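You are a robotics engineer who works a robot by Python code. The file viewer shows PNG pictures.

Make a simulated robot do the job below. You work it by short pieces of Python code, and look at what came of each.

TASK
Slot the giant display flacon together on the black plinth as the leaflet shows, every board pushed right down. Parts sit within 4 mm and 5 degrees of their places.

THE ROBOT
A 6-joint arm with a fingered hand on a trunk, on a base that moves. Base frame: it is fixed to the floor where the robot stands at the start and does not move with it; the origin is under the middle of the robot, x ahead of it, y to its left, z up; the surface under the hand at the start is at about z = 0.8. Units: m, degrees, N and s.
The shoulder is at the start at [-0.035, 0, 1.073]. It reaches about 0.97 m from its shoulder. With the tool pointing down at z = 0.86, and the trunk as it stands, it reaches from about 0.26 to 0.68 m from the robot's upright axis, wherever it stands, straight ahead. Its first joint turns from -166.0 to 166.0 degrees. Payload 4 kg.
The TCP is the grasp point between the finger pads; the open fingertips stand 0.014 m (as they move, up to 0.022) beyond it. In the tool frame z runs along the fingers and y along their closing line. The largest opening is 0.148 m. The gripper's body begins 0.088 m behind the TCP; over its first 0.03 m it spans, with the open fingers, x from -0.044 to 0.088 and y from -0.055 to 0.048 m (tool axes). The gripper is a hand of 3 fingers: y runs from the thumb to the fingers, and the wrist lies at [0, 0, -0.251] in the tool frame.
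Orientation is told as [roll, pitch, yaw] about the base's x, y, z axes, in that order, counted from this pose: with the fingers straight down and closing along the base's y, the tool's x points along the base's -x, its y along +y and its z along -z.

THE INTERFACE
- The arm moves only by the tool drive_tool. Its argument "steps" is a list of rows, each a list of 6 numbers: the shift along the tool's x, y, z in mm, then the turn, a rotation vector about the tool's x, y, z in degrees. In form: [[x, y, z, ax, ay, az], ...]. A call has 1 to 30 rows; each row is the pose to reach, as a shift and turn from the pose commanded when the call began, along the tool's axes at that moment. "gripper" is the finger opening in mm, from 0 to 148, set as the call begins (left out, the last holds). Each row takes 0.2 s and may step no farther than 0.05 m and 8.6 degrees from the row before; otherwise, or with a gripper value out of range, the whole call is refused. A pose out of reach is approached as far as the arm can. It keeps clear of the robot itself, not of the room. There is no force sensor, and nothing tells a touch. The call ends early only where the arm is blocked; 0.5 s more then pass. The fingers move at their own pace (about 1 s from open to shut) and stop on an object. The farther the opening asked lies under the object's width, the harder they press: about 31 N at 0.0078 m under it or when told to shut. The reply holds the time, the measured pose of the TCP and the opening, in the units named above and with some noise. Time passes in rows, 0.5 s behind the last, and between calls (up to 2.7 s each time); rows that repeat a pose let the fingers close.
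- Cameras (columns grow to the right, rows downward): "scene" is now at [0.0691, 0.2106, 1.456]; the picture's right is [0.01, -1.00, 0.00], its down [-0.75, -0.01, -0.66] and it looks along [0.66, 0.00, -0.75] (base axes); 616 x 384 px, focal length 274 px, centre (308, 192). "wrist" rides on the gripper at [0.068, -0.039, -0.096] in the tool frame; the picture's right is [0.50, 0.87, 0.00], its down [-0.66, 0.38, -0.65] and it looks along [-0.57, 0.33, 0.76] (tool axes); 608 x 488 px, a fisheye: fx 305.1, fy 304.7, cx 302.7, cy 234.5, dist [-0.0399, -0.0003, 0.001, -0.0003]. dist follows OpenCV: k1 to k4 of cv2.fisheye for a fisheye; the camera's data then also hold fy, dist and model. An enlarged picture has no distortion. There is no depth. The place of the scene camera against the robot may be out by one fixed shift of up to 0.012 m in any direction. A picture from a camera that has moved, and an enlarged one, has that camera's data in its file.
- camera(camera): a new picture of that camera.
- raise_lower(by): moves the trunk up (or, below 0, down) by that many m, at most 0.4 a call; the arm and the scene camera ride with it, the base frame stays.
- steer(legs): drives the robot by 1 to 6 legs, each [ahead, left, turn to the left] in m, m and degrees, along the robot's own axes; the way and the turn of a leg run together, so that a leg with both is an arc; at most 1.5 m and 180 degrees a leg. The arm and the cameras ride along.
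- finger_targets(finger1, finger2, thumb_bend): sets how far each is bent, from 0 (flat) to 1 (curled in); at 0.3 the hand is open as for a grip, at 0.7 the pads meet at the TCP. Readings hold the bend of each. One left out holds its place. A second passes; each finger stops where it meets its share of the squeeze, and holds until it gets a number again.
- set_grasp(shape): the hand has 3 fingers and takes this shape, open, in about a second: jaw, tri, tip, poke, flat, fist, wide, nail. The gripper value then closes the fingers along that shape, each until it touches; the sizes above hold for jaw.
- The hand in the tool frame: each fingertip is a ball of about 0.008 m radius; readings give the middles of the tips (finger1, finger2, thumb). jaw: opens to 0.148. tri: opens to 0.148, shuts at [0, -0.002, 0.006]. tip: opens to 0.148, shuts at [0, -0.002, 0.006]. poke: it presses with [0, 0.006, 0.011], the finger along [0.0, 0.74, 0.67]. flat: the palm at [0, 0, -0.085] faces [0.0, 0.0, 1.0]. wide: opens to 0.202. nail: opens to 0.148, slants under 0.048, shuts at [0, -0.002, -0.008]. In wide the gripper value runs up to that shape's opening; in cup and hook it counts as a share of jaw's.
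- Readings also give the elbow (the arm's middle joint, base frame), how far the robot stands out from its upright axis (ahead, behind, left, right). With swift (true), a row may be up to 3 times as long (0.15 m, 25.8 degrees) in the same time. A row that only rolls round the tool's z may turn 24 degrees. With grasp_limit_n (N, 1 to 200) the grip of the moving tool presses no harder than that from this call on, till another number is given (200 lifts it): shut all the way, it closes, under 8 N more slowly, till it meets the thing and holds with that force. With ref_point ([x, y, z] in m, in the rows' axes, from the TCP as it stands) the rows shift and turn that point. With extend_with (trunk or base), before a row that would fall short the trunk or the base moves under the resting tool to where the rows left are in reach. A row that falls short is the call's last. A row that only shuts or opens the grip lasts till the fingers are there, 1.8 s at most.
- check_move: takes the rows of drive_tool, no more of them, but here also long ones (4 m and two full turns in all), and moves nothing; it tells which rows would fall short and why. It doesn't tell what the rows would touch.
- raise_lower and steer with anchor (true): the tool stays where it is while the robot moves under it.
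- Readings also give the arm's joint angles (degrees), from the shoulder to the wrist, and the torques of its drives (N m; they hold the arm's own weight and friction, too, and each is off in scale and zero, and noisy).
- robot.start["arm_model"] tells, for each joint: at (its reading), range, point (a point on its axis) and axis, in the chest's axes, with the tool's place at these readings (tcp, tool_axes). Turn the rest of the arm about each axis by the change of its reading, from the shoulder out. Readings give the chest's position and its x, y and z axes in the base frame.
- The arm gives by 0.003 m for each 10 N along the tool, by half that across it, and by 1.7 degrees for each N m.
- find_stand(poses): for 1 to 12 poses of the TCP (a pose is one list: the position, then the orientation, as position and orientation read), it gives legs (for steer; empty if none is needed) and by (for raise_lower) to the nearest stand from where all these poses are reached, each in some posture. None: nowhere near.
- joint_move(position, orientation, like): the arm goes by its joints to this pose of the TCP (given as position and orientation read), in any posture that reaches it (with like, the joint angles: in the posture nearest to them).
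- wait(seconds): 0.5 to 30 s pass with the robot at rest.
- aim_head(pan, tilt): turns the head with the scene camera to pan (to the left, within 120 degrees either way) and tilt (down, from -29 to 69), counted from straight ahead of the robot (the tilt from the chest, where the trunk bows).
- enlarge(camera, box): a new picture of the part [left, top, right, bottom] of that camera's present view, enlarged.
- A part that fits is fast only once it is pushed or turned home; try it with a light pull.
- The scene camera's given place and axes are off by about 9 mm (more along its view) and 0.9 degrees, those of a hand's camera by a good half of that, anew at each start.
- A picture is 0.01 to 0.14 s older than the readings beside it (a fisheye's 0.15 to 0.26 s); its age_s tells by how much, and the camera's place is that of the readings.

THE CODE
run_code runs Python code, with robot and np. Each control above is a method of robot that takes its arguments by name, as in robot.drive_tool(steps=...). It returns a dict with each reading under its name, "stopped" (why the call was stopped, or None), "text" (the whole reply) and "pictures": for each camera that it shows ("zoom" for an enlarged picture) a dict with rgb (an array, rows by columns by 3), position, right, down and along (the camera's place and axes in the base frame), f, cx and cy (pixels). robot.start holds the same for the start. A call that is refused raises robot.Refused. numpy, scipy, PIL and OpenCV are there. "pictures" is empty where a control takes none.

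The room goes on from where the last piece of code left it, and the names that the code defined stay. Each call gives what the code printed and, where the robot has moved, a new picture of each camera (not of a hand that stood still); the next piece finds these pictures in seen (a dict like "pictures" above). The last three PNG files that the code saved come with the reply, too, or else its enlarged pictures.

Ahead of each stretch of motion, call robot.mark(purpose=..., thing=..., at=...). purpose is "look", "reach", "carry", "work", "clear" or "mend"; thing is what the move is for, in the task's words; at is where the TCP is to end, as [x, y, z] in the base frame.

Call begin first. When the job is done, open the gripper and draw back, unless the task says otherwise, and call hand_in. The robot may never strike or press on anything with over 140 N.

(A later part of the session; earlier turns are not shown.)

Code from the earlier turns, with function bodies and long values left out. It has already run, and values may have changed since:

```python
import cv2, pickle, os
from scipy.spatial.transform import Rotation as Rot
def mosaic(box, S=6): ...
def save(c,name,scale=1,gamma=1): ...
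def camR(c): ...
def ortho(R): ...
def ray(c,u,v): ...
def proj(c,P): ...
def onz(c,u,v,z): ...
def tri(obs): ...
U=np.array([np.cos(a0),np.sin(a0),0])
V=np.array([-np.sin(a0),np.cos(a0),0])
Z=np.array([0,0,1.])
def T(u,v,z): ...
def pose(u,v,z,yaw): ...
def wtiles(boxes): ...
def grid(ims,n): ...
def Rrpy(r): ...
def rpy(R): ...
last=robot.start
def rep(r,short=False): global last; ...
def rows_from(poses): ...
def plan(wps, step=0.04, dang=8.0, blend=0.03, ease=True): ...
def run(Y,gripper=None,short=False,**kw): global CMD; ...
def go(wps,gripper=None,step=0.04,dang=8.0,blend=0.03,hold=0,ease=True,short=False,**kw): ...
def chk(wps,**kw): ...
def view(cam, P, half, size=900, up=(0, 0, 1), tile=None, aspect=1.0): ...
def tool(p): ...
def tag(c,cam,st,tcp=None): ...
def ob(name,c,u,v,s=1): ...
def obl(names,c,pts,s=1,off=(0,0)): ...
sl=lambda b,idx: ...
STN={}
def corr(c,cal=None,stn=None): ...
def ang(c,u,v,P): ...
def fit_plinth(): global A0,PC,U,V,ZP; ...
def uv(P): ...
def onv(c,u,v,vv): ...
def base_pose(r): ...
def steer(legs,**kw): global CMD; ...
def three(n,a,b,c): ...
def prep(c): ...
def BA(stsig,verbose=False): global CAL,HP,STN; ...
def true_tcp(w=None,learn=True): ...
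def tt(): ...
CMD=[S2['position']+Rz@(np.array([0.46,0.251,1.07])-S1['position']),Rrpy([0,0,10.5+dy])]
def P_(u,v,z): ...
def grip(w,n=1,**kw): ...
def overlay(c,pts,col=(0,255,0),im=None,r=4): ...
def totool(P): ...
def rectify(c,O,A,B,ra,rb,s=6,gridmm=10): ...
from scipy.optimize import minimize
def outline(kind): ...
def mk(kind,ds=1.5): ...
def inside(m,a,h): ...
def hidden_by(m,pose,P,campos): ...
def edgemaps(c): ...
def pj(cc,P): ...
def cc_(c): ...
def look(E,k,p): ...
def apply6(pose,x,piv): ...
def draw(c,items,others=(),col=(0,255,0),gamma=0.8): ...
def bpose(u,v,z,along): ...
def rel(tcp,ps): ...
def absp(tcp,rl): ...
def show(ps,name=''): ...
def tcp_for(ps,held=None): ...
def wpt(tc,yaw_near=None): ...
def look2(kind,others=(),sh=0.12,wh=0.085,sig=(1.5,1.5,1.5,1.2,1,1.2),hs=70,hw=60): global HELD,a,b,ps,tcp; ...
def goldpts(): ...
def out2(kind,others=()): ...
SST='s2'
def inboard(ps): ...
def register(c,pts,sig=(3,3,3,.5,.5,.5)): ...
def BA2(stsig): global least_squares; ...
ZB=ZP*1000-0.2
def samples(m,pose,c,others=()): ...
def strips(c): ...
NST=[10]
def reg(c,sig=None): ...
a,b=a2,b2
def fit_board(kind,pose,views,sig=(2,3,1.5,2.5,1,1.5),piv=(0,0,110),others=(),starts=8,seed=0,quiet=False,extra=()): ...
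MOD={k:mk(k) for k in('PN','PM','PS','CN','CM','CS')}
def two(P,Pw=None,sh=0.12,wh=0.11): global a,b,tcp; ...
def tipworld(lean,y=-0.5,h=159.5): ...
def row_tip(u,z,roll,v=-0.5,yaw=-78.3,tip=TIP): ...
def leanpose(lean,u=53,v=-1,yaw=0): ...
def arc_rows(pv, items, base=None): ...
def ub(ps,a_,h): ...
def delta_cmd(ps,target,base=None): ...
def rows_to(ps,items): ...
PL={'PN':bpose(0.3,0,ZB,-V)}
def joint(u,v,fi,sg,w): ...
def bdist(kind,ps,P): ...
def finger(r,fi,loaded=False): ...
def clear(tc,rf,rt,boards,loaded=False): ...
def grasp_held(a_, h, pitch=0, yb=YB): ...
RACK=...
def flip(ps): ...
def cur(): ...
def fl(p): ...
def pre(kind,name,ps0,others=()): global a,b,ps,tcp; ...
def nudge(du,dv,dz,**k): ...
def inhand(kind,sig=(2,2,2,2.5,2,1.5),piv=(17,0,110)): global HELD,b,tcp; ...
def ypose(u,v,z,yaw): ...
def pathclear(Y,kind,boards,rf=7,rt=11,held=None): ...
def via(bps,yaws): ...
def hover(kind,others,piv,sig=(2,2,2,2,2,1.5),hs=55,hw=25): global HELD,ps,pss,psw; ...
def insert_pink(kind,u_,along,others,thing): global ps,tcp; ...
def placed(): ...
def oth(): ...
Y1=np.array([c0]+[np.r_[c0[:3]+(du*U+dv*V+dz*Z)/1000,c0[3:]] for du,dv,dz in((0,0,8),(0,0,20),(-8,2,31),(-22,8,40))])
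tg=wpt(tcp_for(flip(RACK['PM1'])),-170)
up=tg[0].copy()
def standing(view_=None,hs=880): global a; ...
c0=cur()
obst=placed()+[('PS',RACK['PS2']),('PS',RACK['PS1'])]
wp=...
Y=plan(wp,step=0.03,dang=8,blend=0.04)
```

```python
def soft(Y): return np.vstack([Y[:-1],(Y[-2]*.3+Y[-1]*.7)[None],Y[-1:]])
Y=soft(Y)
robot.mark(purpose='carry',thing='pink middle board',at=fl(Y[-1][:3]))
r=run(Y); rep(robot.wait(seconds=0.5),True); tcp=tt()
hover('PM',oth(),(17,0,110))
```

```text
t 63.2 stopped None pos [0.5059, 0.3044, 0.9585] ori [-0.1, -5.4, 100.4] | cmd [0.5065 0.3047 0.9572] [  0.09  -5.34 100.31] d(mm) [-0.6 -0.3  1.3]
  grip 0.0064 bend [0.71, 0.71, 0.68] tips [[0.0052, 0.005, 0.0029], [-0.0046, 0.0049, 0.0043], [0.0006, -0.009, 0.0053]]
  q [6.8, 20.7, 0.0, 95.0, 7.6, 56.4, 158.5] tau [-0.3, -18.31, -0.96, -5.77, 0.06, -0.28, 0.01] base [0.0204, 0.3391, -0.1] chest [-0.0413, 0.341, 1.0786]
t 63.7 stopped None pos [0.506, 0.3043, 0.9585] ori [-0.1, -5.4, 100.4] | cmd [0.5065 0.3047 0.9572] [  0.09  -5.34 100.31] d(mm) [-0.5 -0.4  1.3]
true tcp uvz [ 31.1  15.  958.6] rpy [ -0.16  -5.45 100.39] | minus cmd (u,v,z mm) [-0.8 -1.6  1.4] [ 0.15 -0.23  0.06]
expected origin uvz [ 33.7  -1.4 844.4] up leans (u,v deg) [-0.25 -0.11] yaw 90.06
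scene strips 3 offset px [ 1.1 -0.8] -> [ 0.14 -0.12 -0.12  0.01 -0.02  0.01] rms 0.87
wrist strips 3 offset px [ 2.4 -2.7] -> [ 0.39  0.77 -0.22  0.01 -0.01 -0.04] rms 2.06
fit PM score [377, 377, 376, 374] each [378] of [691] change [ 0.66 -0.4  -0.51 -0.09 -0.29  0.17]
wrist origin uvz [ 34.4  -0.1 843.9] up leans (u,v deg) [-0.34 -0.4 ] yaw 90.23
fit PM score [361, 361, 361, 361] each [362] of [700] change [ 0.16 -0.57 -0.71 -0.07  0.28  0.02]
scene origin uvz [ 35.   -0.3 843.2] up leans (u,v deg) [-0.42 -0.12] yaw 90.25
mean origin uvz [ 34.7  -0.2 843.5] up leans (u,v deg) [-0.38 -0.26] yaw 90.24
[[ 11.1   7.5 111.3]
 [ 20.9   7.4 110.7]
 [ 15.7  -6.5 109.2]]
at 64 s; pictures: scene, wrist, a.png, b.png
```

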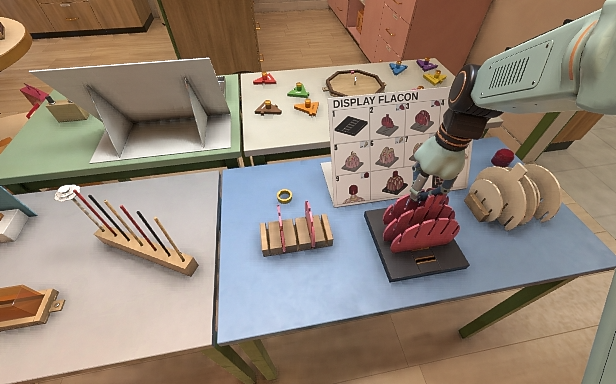

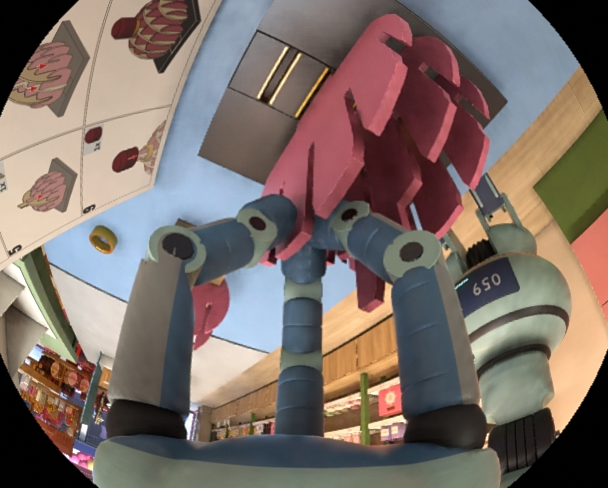

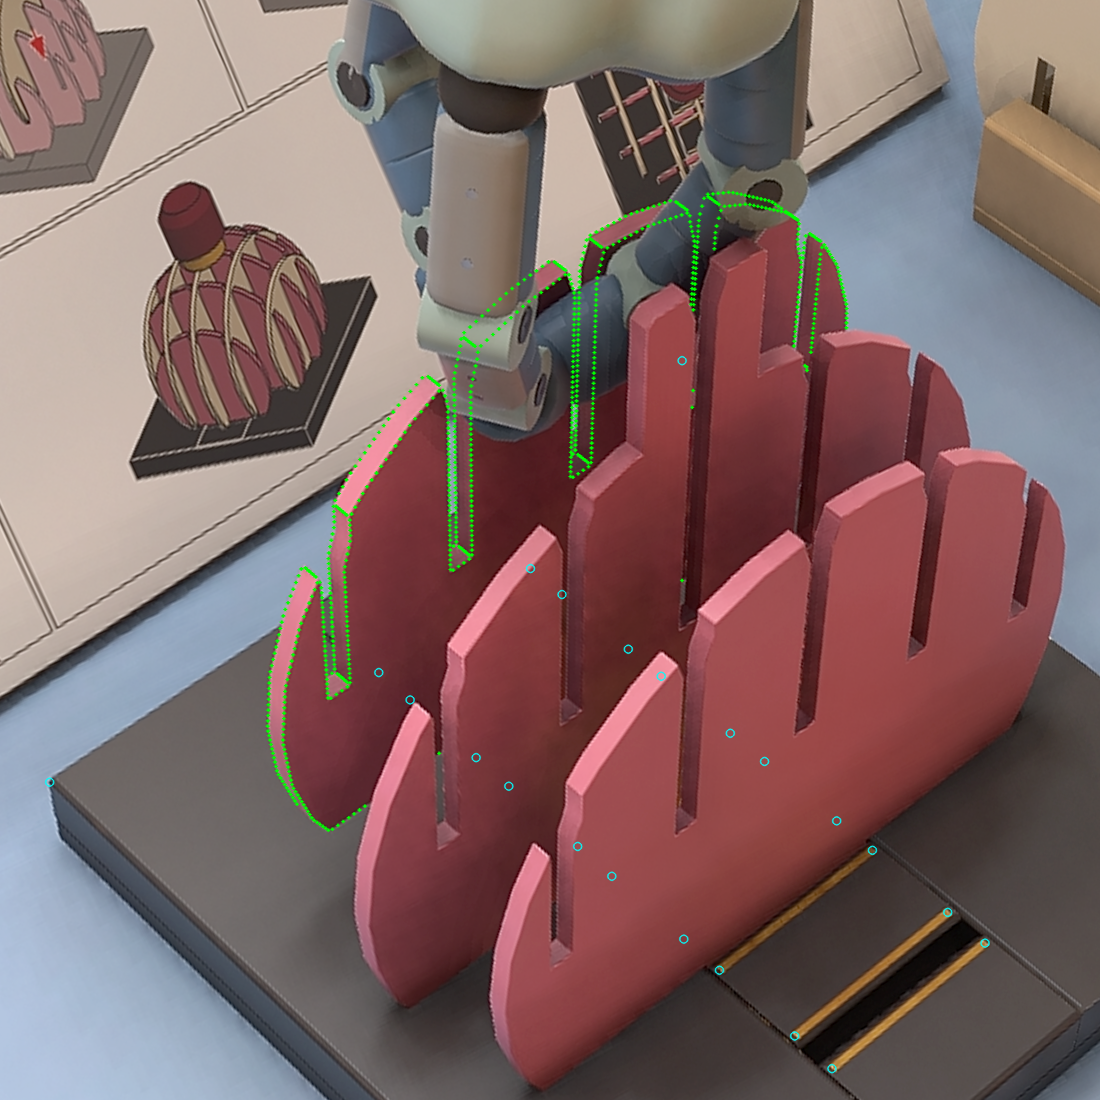

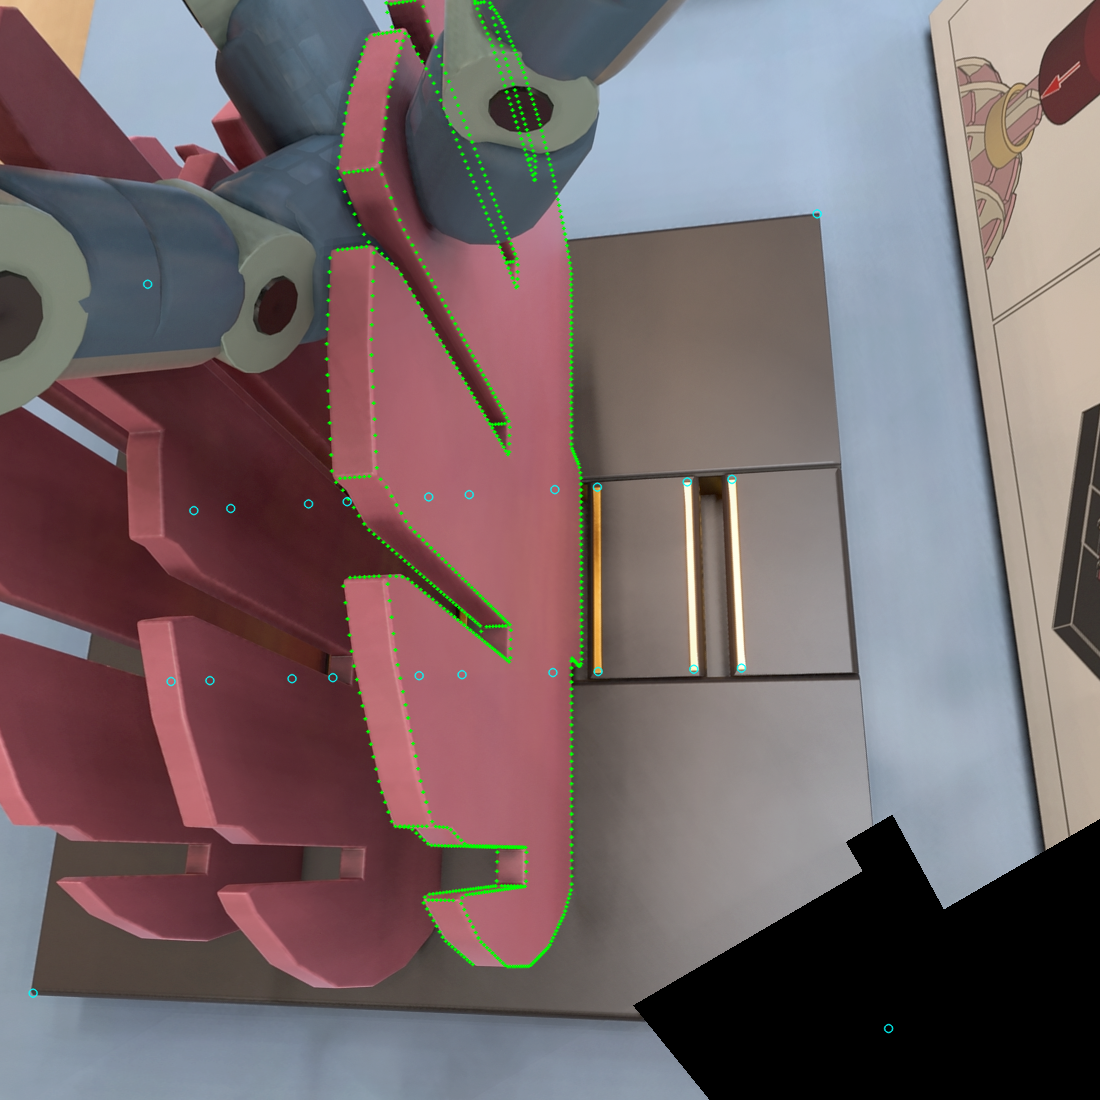

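```python
insert_pink('PM',34,V,oth(),'pink middle board')
```

```text
t 65.3 stopped None pos [0.5065, 0.3046, 0.9347] ori [0.4, -5.0, 99.8] | cmd [0.5065 0.3055 0.9318] [  0.47  -5.08 100.03] d(mm) [-0.  -0.9  2.9]
  grip 0.0064 bend [0.71, 0.71, 0.68] tips [[0.0052, 0.005, 0.0029], [-0.0046, 0.0049, 0.0043], [0.0006, -0.009, 0.0053]]
  q [6.4, 22.7, 0.0, 95.9, 7.1, 53.8, 159.4] tau [-0.62, -16.03, -0.96, -4.89, 0.0, -0.31, 0.07] base [0.0204, 0.3391, -0.1] chest [-0.0415, 0.341, 1.0787]
true tcp uvz [ 31.   16.1 935.5] rpy [ 0.41 -4.99 99.88] | minus cmd (u,v,z mm) [-1.1 -1.2  3.7] [-0.08 -0.08 -0.16]
scene strips 3 offset px [ 1.1 -1.2] -> [ 0.13 -0.05 -0.06  0.   -0.02  0.01] rms 1.11
wrist not registered 2
fit PM score [380, 380, 380, 379] each [382] of [692] change [-0.66  1.23  0.13  0.07  0.    0.01]
wrist origin uvz [ 32.8  -0.7 821.3] up leans (u,v deg) [0.07 0.  ] yaw 90.01
fit PM score [276, 275, 275, 274] each [278] of [520] change [ 0.59 -1.09 -1.07  0.03  0.14 -0.12]
scene origin uvz [ 33.9  -0.1 820.2] up leans (u,v deg) [0.1  0.14] yaw 89.89
at 65 s; pictures: scene, wrist, a.png, b.png
```

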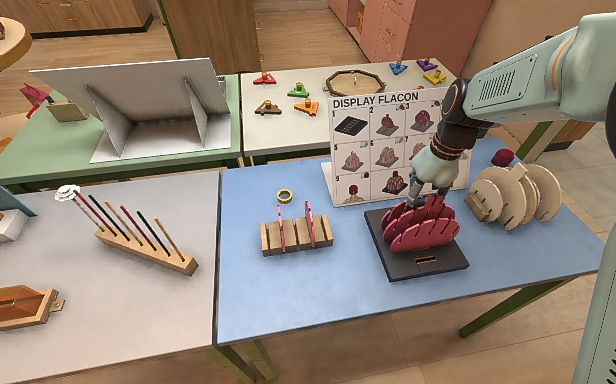

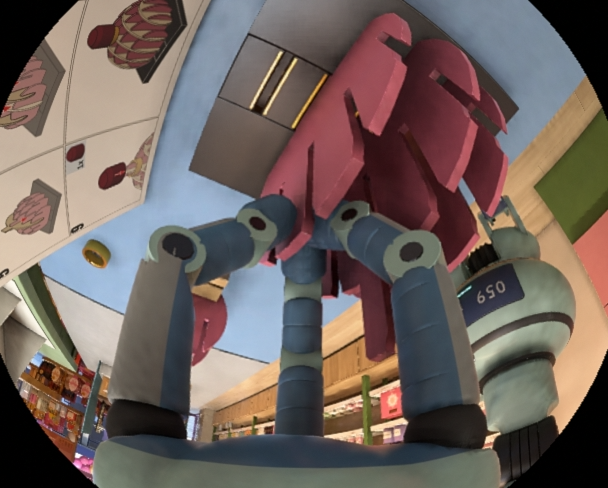

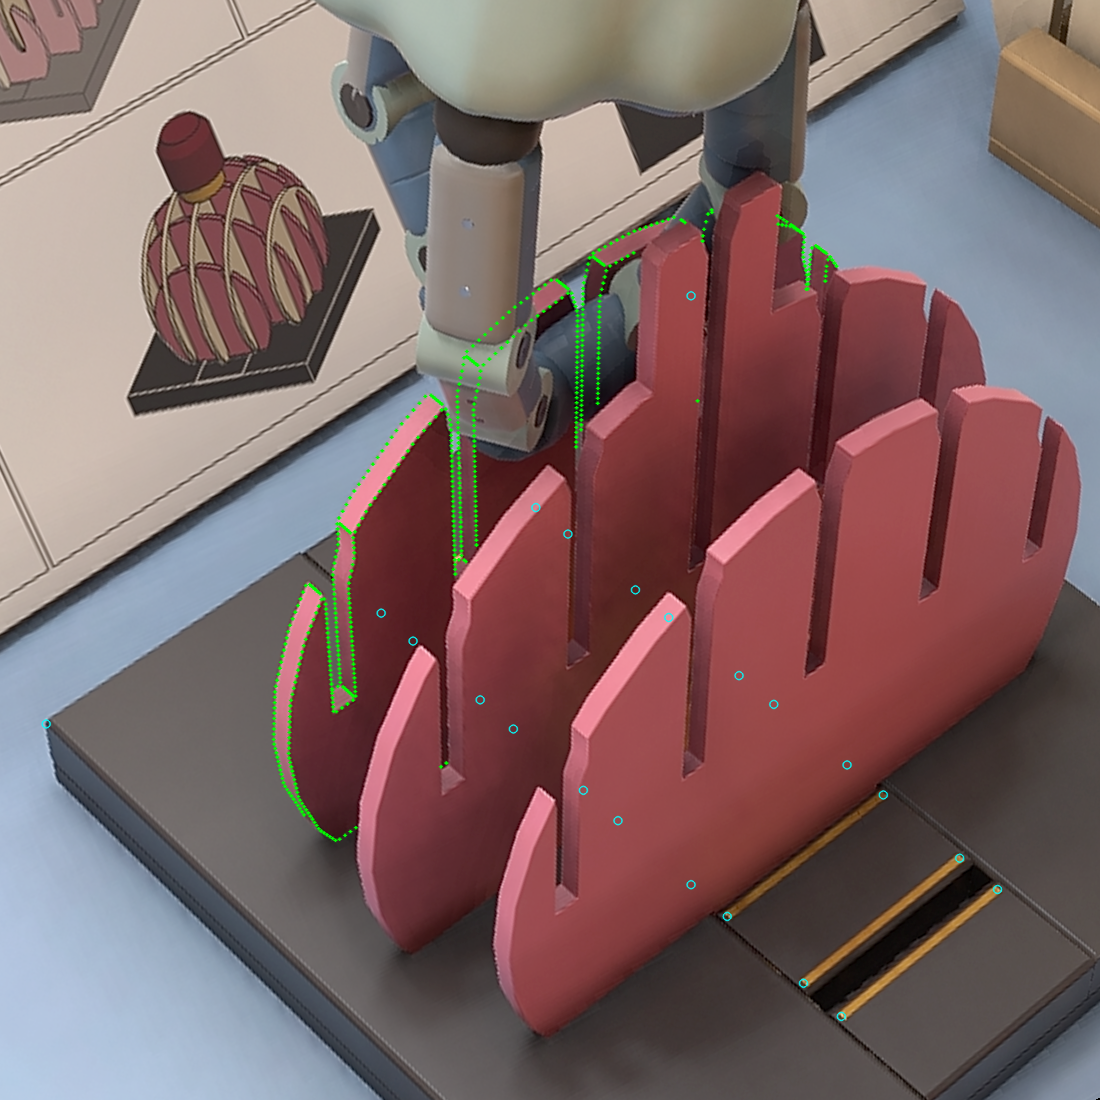

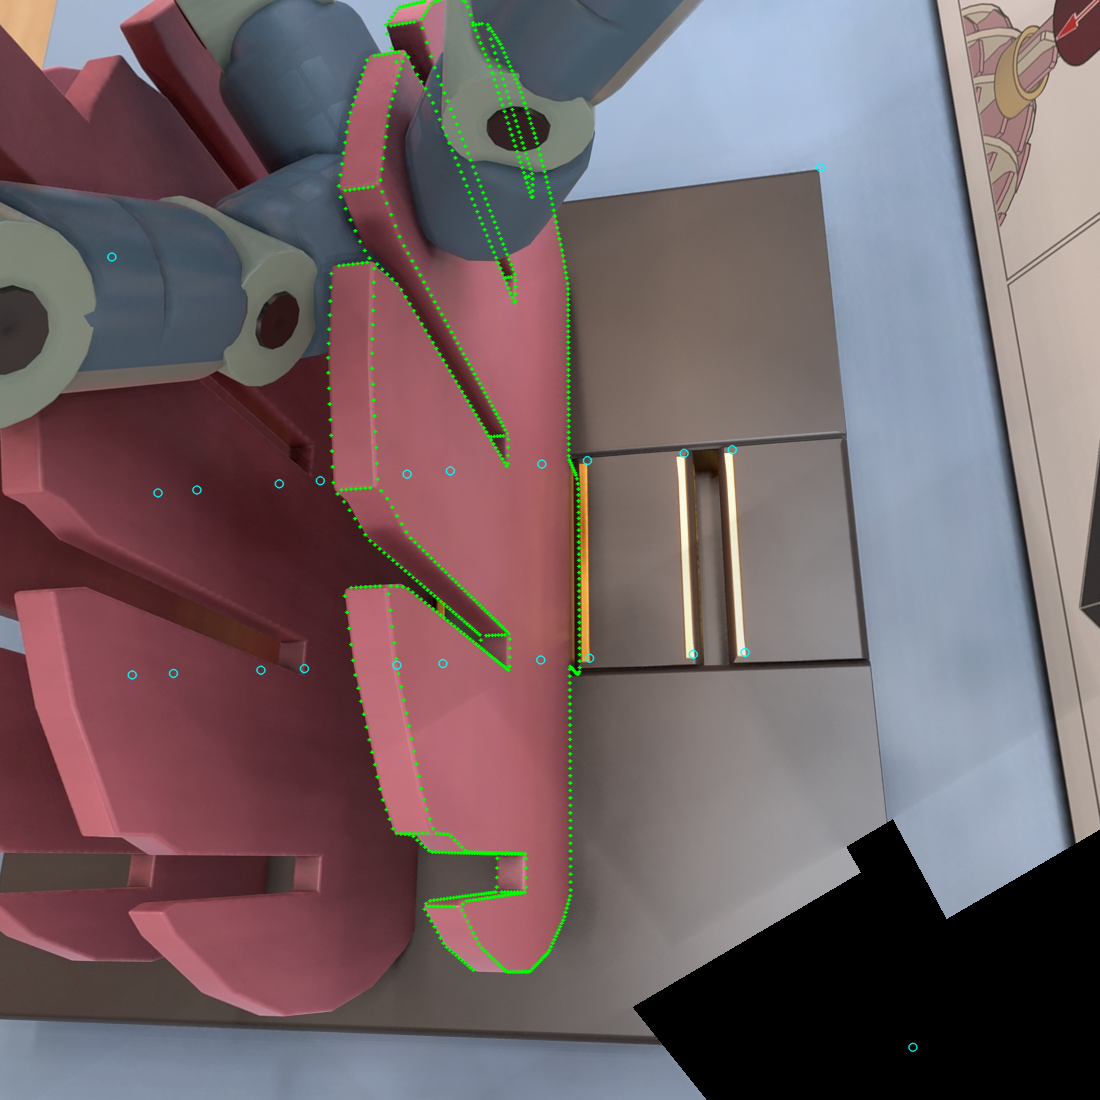

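```python
PL['PM2']=bpose(34,0,ZB,V)
def release(thing,steps,w=18):
    c0=cur()
    Y1=np.array([c0]+[np.r_[c0[:3]+(du*U+dv*V+dz*Z)/1000,c0[3:]] for du,dv,dz in steps])
    pathclear(Y1,None,placed(),w/2+8,w/2+8)
    robot.mark(purpose='clear',thing=thing,at=fl(Y1[-1][:3]))
    return run(Y1,gripper=w)
release('pink middle board',((0,0,8),(0,0,20),(8,2,31),(22,10,40)))
standing()
HELD=grasp_held(-16,87,9); tg=wpt(tcp_for(flip(RACK['PS2'])),-170); print(uv(tg[0]),tg[1])
up=tg[0].copy(); up[2]=0.97
wp=[(P_(70,110,985),[0,-7,-228]),(up,tg[1]),tg]
Y=soft(plan(wp,step=0.035,blend=0.025)); pathclear(Y,None,placed()+[(k[:2],RACK[k]) for k in('PS1','PS2')],30,30)
robot.mark(purpose='reach',thing='pink small board',at=fl(tg[0]))
r=run(Y,gripper=44); tcp=tt()
pre('PS','PS2',flip(RACK['PS2']))
```

```text
clearance board/hand/lowest z: [(0, -1, 0), (0, -1, 0), (0, -1, 0), (0, -1, 0), (0, 7, 0)]
t 67.5 stopped None pos [0.5254, 0.3173, 0.973] ori [0.5, -5.0, 99.8] | cmd [0.5263 0.3194 0.9718] [  0.47  -5.08 100.03] d(mm) [-0.9 -2.1  1.2]
  grip 0.018 bend [0.65, 0.66, 0.65] tips [[0.0143, 0.009, 0.006], [-0.0133, 0.0082, 0.006], [-0.0002, -0.0181, 0.0059]]
  q [4.7, 22.3, 0.0, 89.5, 6.3, 60.4, 162.3] tau [-0.21, -19.21, -0.71, -5.24, 0.06, -0.31, -0.02] base [0.0204, 0.3391, -0.1] chest [-0.0414, 0.3409, 1.0786]
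scene strips 3 offset px [ 0.6 -0.9] -> [ 0.16 -0.1  -0.12  0.01 -0.02  0.01] rms 0.89
PN origin uvz [  0.4  -0.2 820.2] up leans (u,v deg) [-0.15 -0.01] yaw -90.02
PM4 origin uvz [-34.1  -0.  820.1] up leans (u,v deg) [-0.2   0.07] yaw -90.09
PM2 origin uvz [ 34.   -0.1 820.1] up leans (u,v deg) [0.31 0.07] yaw 89.96
[ 76.9 260.9 910.5] [   0.       -9.     -169.3769]
clearance board/hand/lowest z: [(0, 13, 0), (0, 17, 0), (0, 27, 0), (0, 39, 0), (0, 52, 0), (0, 66, 0), (0, 80, 0), (0, 74, 0), (0, 58, 0), (0, 47, 0), (0, 42, 0), (0, 35, 0), (0, 9, 0), (0, 7, 0), (0, 7, 0)]
t 70.7 stopped None pos [0.5044, 0.5528, 0.9123] ori [0.2, -9.1, -169.6] | cmd [0.5057 0.5532 0.9105] [   0.     -9.   -169.38] d(mm) [-1.3 -0.4  1.8]
  grip 0.0443 bend [0.58, 0.58, 0.58] tips [[0.0263, 0.0151, 0.0056], [-0.0264, 0.0154, 0.0053], [0.0006, -0.0298, 0.0053]]
  q [-22.5, 35.1, 0.0, 78.8, -2.1, 66.1, 103.0] tau [-2.02, -22.4, -0.81, -5.24, 0.06, -0.15, 0.1] base [0.0204, 0.3391, -0.1] chest [-0.0413, 0.341, 1.0786]
true tcp uvz [ 76.3 259.  911.5] rpy [   0.22   -9.19 -169.53] | minus cmd (u,v,z mm) [-0.6 -1.9  1. ] [-0.24  0.15 -0.12]
fit PS score [278, 278, 278, 278] each [286] of [431] change [ 0.06  2.65 -3.33  0.01 -0.32  0.07]
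wrist origin uvz [ 59.6 261.7 815. ] up leans (u,v deg) [0.32 0.01] yaw -179.93
[[-41.2  18.   87.1]
 [ 10.8  18.1  95.5]
 [-16.  -27.   91.2]]
fit PS score [290, 256, 256, 256] each [291] of [451] change [ 0.57 -0.03 -0.13  0.07  0.11  0.03]
scene origin uvz [ 59.7 264.3 818.2] up leans (u,v deg) [-0.11  0.07] yaw -179.97
at 71 s; pictures: scene, wrist, a.png, b.png
```

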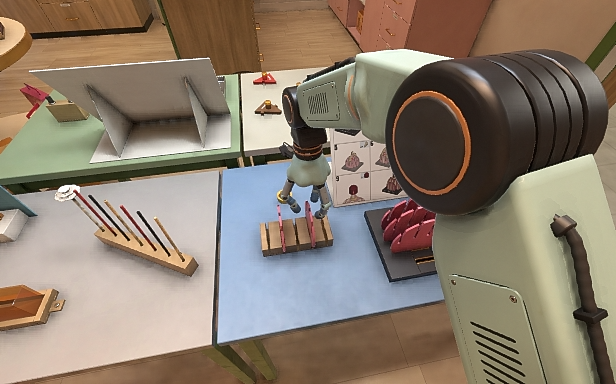

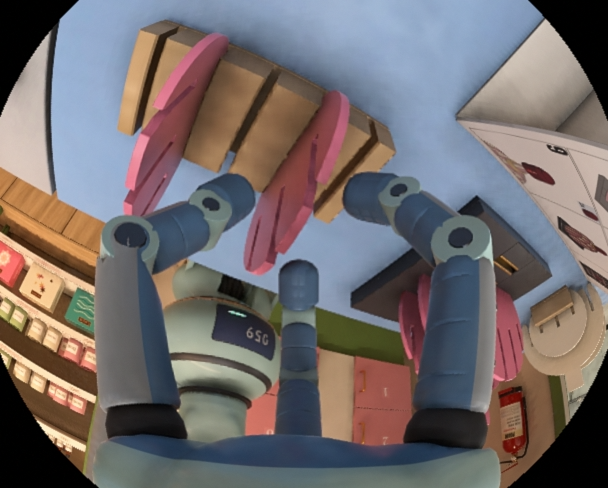

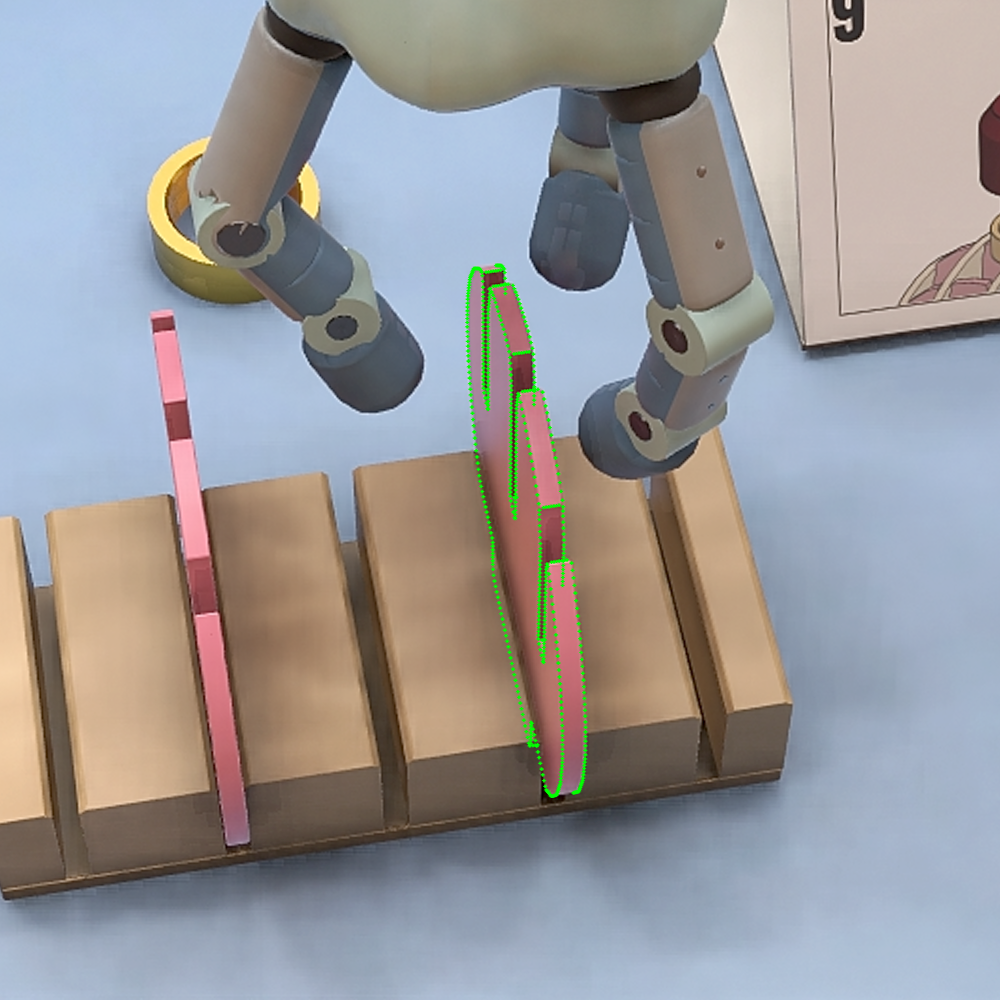

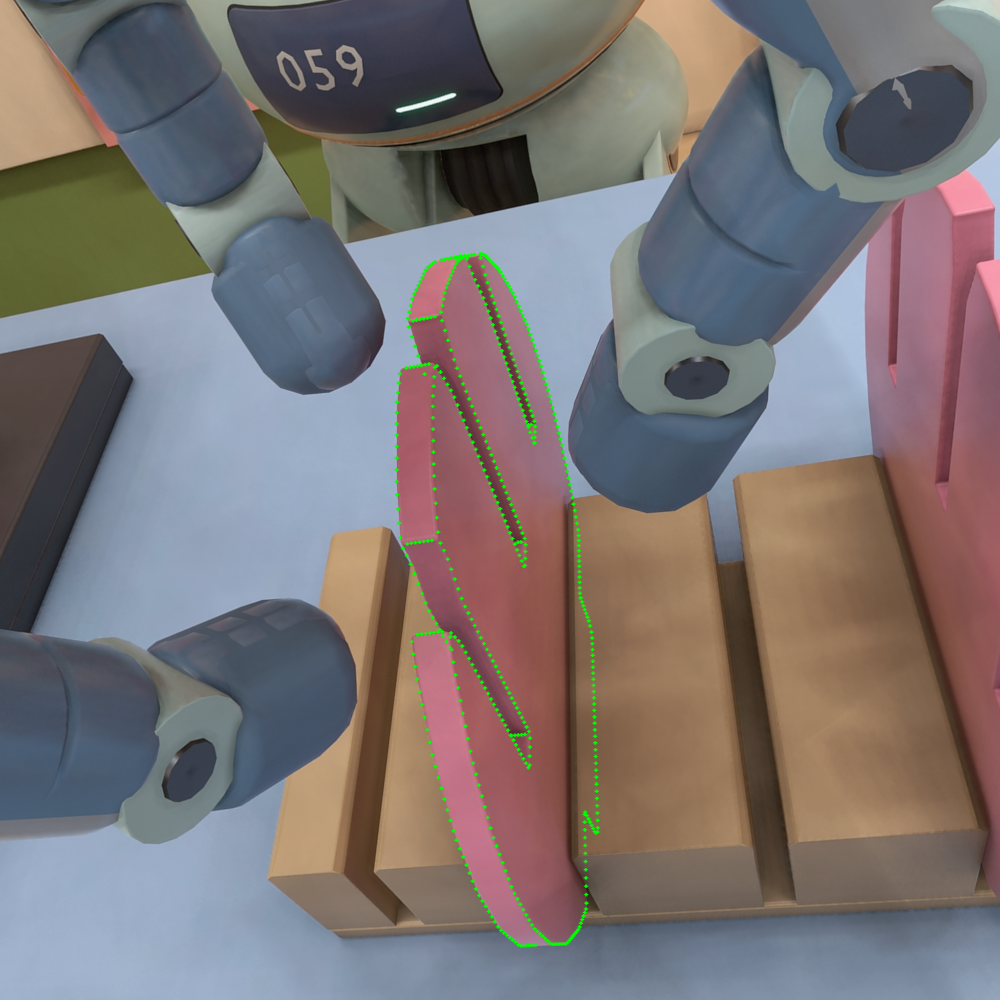

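```python
nudge(0,0,-1.5); r=grip(0)
c0=cur()
robot.mark(purpose='carry',thing='pink small board',at=fl(c0[:3]+0.045*Z))
r=run(np.array([np.r_[c0[:3]+z*Z/1000,c0[3:]] for z in (4,13,25,36,43,45)])); tcp=tt()
HELD=grasp_held(-16,86,10); ps=inhand('PS',piv=(-16,0,87))
obst=placed()+[('PS',RACK['PS1'])]
wp=via([ypose(68,200,868,-205),ypose(78,110,868,-255),ypose(74,10,862,-270),ypose(68.5,0,ZB+30,-270),ypose(68,0,ZB+23,-270)],[-195,-250,-260,-260,-260])
Y=soft(plan(wp,step=0.03,dang=8,blend=0.04)); pathclear(Y,'PS',obst); print(len(Y)); chk(wp,step=0.03,dang=8,blend=0.04)
```

```text
t 71.2 stopped None pos [0.5054, 0.5522, 0.9092] ori [0.1, -9.1, -169.6] | cmd [0.5057 0.5532 0.909 ] [   0.     -9.   -169.38] d(mm) [-0.3 -1.   0.2]
t 73.3 stopped None pos [0.5053, 0.5523, 0.9091] ori [0.1, -9.1, -169.6] | cmd [0.5057 0.5532 0.909 ] [   0.     -9.   -169.38] d(mm) [-0.4 -0.9  0.1]
  grip 0.0089 bend [0.71, 0.71, 0.68] tips [[0.0054, 0.0058, 0.0029], [-0.0055, 0.0057, 0.0027], [-0.0005, -0.0083, 0.0053]]
  q [-22.5, 35.2, 0.0, 79.0, -2.1, 65.8, 103.0] tau [-2.25, -22.24, -1.12, -5.04, -0.15, -0.07, 0.07] base [0.0204, 0.3391, -0.1] chest [-0.0413, 0.341, 1.0786]
t 75.0 stopped None pos [0.5054, 0.5521, 0.9552] ori [0.1, -9.1, -169.6] | cmd [0.5057 0.5532 0.954 ] [   0.     -9.   -169.38] d(mm) [-0.3 -1.1  1.2]
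  grip 0.0083 bend [0.71, 0.71, 0.69] tips [[0.0054, 0.0058, 0.0029], [-0.0055, 0.0057, 0.0027], [-0.0005, -0.0083, 0.0053]]
  q [-22.7, 32.1, 0.0, 76.6, -2.1, 71.2, 103.0] tau [-2.22, -21.49, -0.81, -5.73, -0.03, -0.03, 0.05] base [0.0204, 0.3391, -0.1] chest [-0.0413, 0.341, 1.0786]
true tcp uvz [ 75.9 258.3 954.4] rpy [   0.14   -9.04 -169.65] | minus cmd (u,v,z mm) [-1.  -2.6  0.4] [-0.15  0.01 -0.25]
fit PS score [214, 214, 213, 213] each [216] of [431] change [-0.93  2.54  1.27 -0.39  0.22  0.34]
wrist origin uvz [ 61.8 259.6 864.1] up leans (u,v deg) [-1.18 -0.24] yaw -179.9
[[-20.8   6.8  86.2]
 [-10.1   6.6  88.3]
 [-14.6  -7.3  84.8]]
clearance board/hand/lowest z: [(71, 64, 849), (78, 76, 850), (89, 94, 852), (99, 112, 853), (101, 107, 853), (87, 94, 854), (74, 82, 854), (63, 70, 854), (53, 59, 854), (44, 47, 853), (37, 35, 852), (33, 26, 851), (33, 21, 849), (32, 15, 840), (30, 11, 833), (29, 9, 829)]
16
every row is in reach
fingertips at the last pose, as now bent (base frame): [[0.541, 0.272, 0.93], [0.54, 0.282, 0.932], [0.554, 0.28, 0.929]]
at 75 s; pictures: scene, wrist, b.png
```

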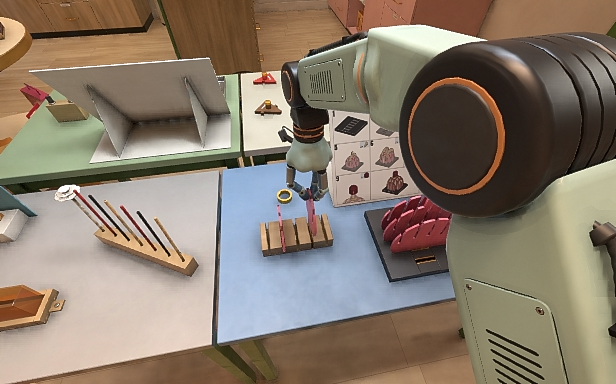

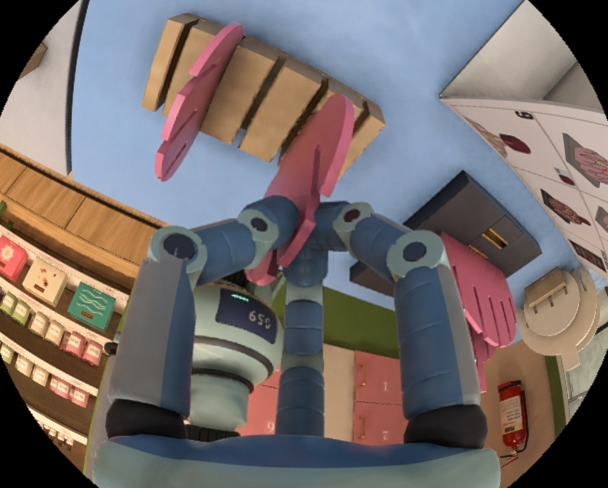

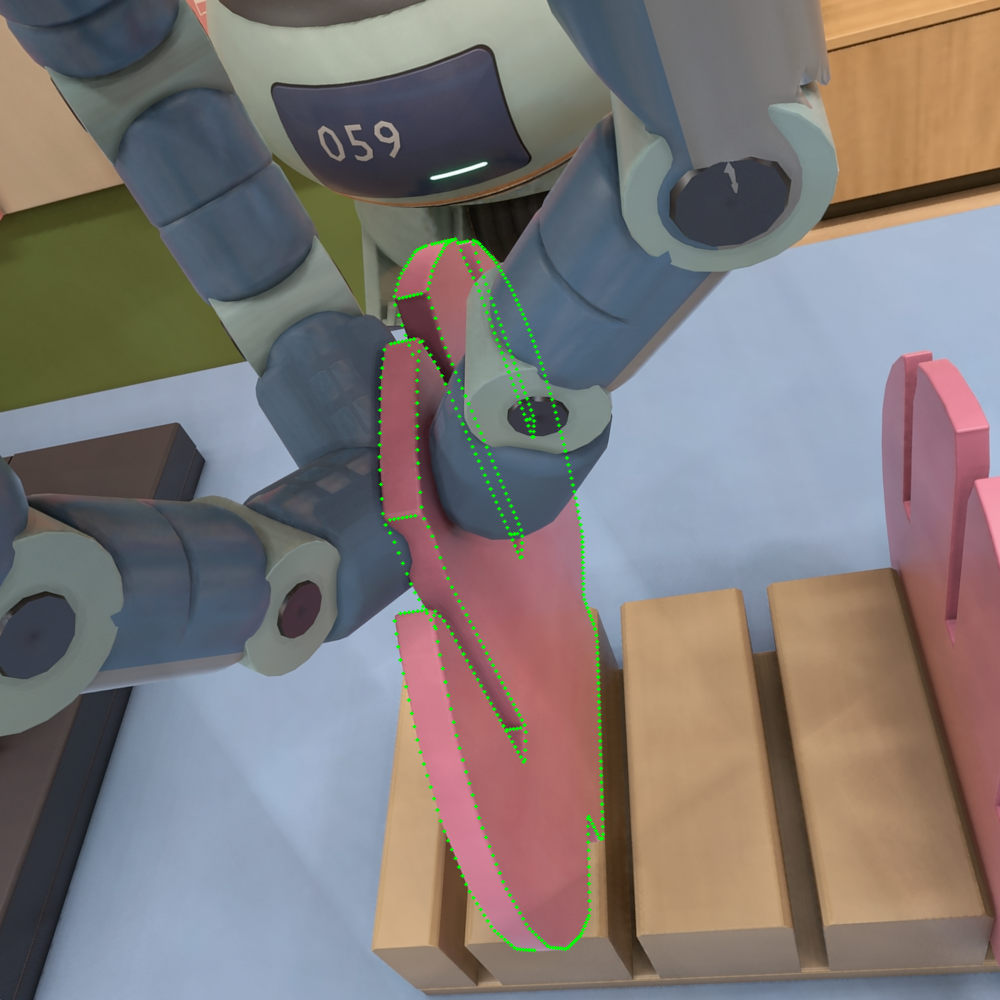

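```python
def seg(p,q,ds=1.5):
    p=np.array(p,float);q=np.array(q,float);L=np.linalg.norm(q-p);n=max(2,int(L/ds));t=(np.arange(n)+.5)/n
    P=np.array([P_(*(p+(q-p)*s)) for s in t]); d=P[-1]-P[0]; return P,np.tile(d/np.linalg.norm(d),(n,1))
def plinth_samples():
    S=[]
    for s in(-1,1):
        S+=[seg((s*99.8,-99,ZB-.3),(s*99.8,99,ZB-.3),2.5),seg((-99,s*99.8,ZB-.3),(99,s*99.8,ZB-.3),2.5)]
        for i in range(-2,3):
            for o_ in(4.55,6.55): S.append(seg((i*34+s*o_,-23,ZB+.2),(i*34+s*o_,23,ZB+.2)))
            for e_ in(-23.95,23.95): S.append(seg((i*34+s*4.9,e_,ZB+.2),(i*34+s*6.2,e_,ZB+.2),0.25))
    return np.vstack([s[0] for s in S]),np.vstack([s[1] for s in S])
def reg2(c,statics,hide=(),sig=None,plinth=True):
    NST[0]+=1; old=STN.get(c.get('st'),np.zeros(6)).copy(); c['st']=f'x{NST[0]}'; STN[c['st']]=old
    sig=np.array(((1.2,1.2,1.2,.12,.12,.12) if c['cam']=='wrist' else (.5,.5,.5,.04,.04,.04)) if sig is None else sig)
    cc=cc_(c); E=edgemaps(c); allb=[(MOD[k],p_) for k,p_ in list(statics)+list(hide)]; PP=[];TT=[]
    if plinth:
        P,Tn=plinth_samples(); vis=np.ones(len(P),bool)
        for mo,po in allb: vis&=~hidden_by(mo,po,P,cc['position'])
        PP.append(P[vis]);TT.append(Tn[vis])
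    for i,(k,p_) in enumerate(statics):
        Q,Tn=samples(MOD[k],p_,cc,allb[:i]+allb[i+1:]); PP.append(p_[0]+Q@p_[1].T);TT.append(Tn@p_[1].T)
    P=np.vstack(PP);Tn=np.vstack(TT); p=pj(cc,P); H,W=c['rgb'].shape[:2]; ok=(p[:,0]>0)&(p[:,0]<W)&(p[:,1]>0)&(p[:,1]<H)&((P-cc['position'])@cc['along']>0.02); P,Tn,p=P[ok],Tn[ok],p[ok]
    d=pj(cc,P+Tn*1e-3)-p; k=np.round((np.arctan2(d[:,1],d[:,0])+np.pi/2)/(np.pi/18)).astype(int)%18; w=np.minimum(1,np.linalg.norm(d,axis=1)/np.percentile(np.linalg.norm(d,axis=1),60))
    def cost(z,sg):
        x=z*sig; c2=dict(cc); c2['position']=cc['position']+x[:3]/1000; c2['Rm']=Rot.from_rotvec(np.radians(x[3:])).as_matrix()@cc['Rm']
        return -(w*np.minimum(look(E[sg],k,pj(c2,P)),1.0)).sum()+3*(z@z)
    rng=np.random.default_rng(0); Zs=np.vstack([np.zeros(6),rng.normal(size=(500,6))*[1.4,1.4,1.2,.3,.3,.3]]); sc=[cost(z,1.5)+cost(z,4) for z in Zs]; best=[]
    for z in np.vstack([Zs[:1],Zs[np.argsort(sc)[:4]]]):
        for pre_ in(True,False):
            z1=minimize(cost,z,args=(4,),method='BFGS',options=dict(eps=.005,maxiter=25)).x if pre_ else z
            so=minimize(cost,z1,args=(1.5,),method='BFGS',options=dict(eps=.005,maxiter=40)); best.append((so.fun,tuple(so.x)))
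    best.sort(); x=np.array(best[0][1])*sig; STN[c['st']]=old+x; c['regP']=P
    print(c['cam'],'reg',np.round(old+x,2),'score',round(-best[0][0]),'from',round(-cost(np.zeros(6),1.5)),'of',round(w.sum()))
def two(P,Pw=None,sh=0.12,wh=0.11,hide=()):
    global a,b,tcp
    tcp=true_tcp(learn=False)
    a=view('scene',P,sh,1100); b=view('wrist',P if Pw is None else Pw,wh,1100,up=-tcp[1][:,0]); a['st']=SST; b['st']=None
    reg2(a,placed(),hide);reg2(b,placed(),hide)
def dots(c,im,P,col=(0,255,255)):
    for p in pj(cc_(c),P): cv2.circle(im,(int((p[0]-.5)*16),int((p[1]-.5)*16)),16,col,-1,cv2.LINE_AA,4)
    return im
def hover(kind,piv,sig=(2,2,2,2,2,1.5),hs=55,hw=25,wh=0.11,sh=0.12):
    global ps,HELD,psw,pss
    others=oth(); tcp=true_tcp(learn=False); ps0=absp(tcp,HELD); show(ps0,'expected')
    two(ps0[0]+hs*Z/1000,ps0[0]+hw*Z/1000,sh,wh,hide=[(kind,ps0)])
    psw=fit_board(kind,ps0,[b],sig=sig,piv=piv,others=others,starts=6); show(psw,'wrist')
    pss=fit_board(kind,psw,[a],sig=(1.,1.,.6,.6,.6,.6),piv=(0,0,60),others=others,starts=4); show(pss,'scene')
    ps=((psw[0]+pss[0])/2,ortho(psw[1]+pss[1])); show(ps,'mean')
    s=STN[b['st']]; dR=Rot.from_rotvec(np.radians(s[3:])).as_matrix(); tw=(b['position']+s[:3]/1000+dR@(tcp[0]-b['position']),dR@tcp[1])
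    HELD=rel(tw,psw); print('tips in board',np.round((np.array(last['fingertips'])-HELD[0])@HELD[1]*1000,1).tolist(),'tcp seen minus cmd',np.round(uv(tw[0])-uv(CMD[0]),1))
    save(dots(a,draw(a,[(kind,pss)],others),a['regP']),'a.png');save(dots(b,draw(b,[(kind,psw)],others),b['regP']),'b.png')
robot.mark(purpose='carry',thing='pink small board',at=fl(Y[-1][:3]))
r=run(Y); rep(robot.wait(seconds=0.5),True); tcp=tt()
hover('PS',(-16,0,87))
```

```text
t 78.5 stopped None pos [0.5463, 0.2789, 0.9338] ori [0.5, -10.2, 100.4] | cmd [0.5471 0.2792 0.9331] [  0.4  -10.22 100.21] d(mm) [-0.8 -0.3  0.7]
  grip 0.0084 bend [0.71, 0.71, 0.69] tips [[0.0054, 0.0058, 0.0029], [-0.0055, 0.0057, 0.0027], [-0.0005, -0.0083, 0.0053]]
  q [10.9, 30.1, 0.0, 83.3, 12.7, 61.9, 152.2] tau [-0.72, -21.21, -0.81, -5.72, 0.02, -0.25, 0.03] base [0.0204, 0.3391, -0.1] chest [-0.0413, 0.3409, 1.0786]
t 79.0 stopped None pos [0.5464, 0.2792, 0.934] ori [0.5, -10.2, 100.4] | cmd [0.5471 0.2792 0.9331] [  0.4  -10.22 100.21] d(mm) [-0.7  0.   0.9]
true tcp uvz [ 66.5 -16.8 933.8] rpy [  0.49 -10.21 100.44] | minus cmd (u,v,z mm) [-0.6 -0.8  0.7] [-0.02  0.09  0.25]
expected origin uvz [ 67.2  -0.8 843.8] up leans (u,v deg) [0.1 0. ] yaw 90.25
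scene reg [ 0.72 -0.02  0.03 -0.02  0.03  0.03] score 1585 from 1436 of 2342
wrist reg [ 0.44  0.23 -0.52  0.04  0.14 -0.1 ] score 653 from 311 of 1311
fit PS score [219, 219, 219, 219] each [219] of [434] change [ 0.31 -0.35 -0.32  0.25  0.09  0.15]
wrist origin uvz [ 67.1  -0.6 843.5] up leans (u,v deg) [0.34 0.09] yaw 90.4
fit PS score [206, 206, 206, 206] each [207] of [416] change [-0.24 -0.47 -0.17 -0.22  0.65  0.09]
scene origin uvz [ 67.8  -1.5 843.3] up leans (u,v deg) [0.12 0.74] yaw 90.49
mean origin uvz [ 67.5  -1.  843.4] up leans (u,v deg) [0.23 0.42] yaw 90.45
tips in board [[-20.7, 6.7, 86.1], [-10.0, 6.5, 88.3], [-14.6, -7.4, 84.8]] tcp seen minus cmd [-0.2 -0.4  0.4]
at 79 s; pictures: scene, wrist, a.png, b.png
```

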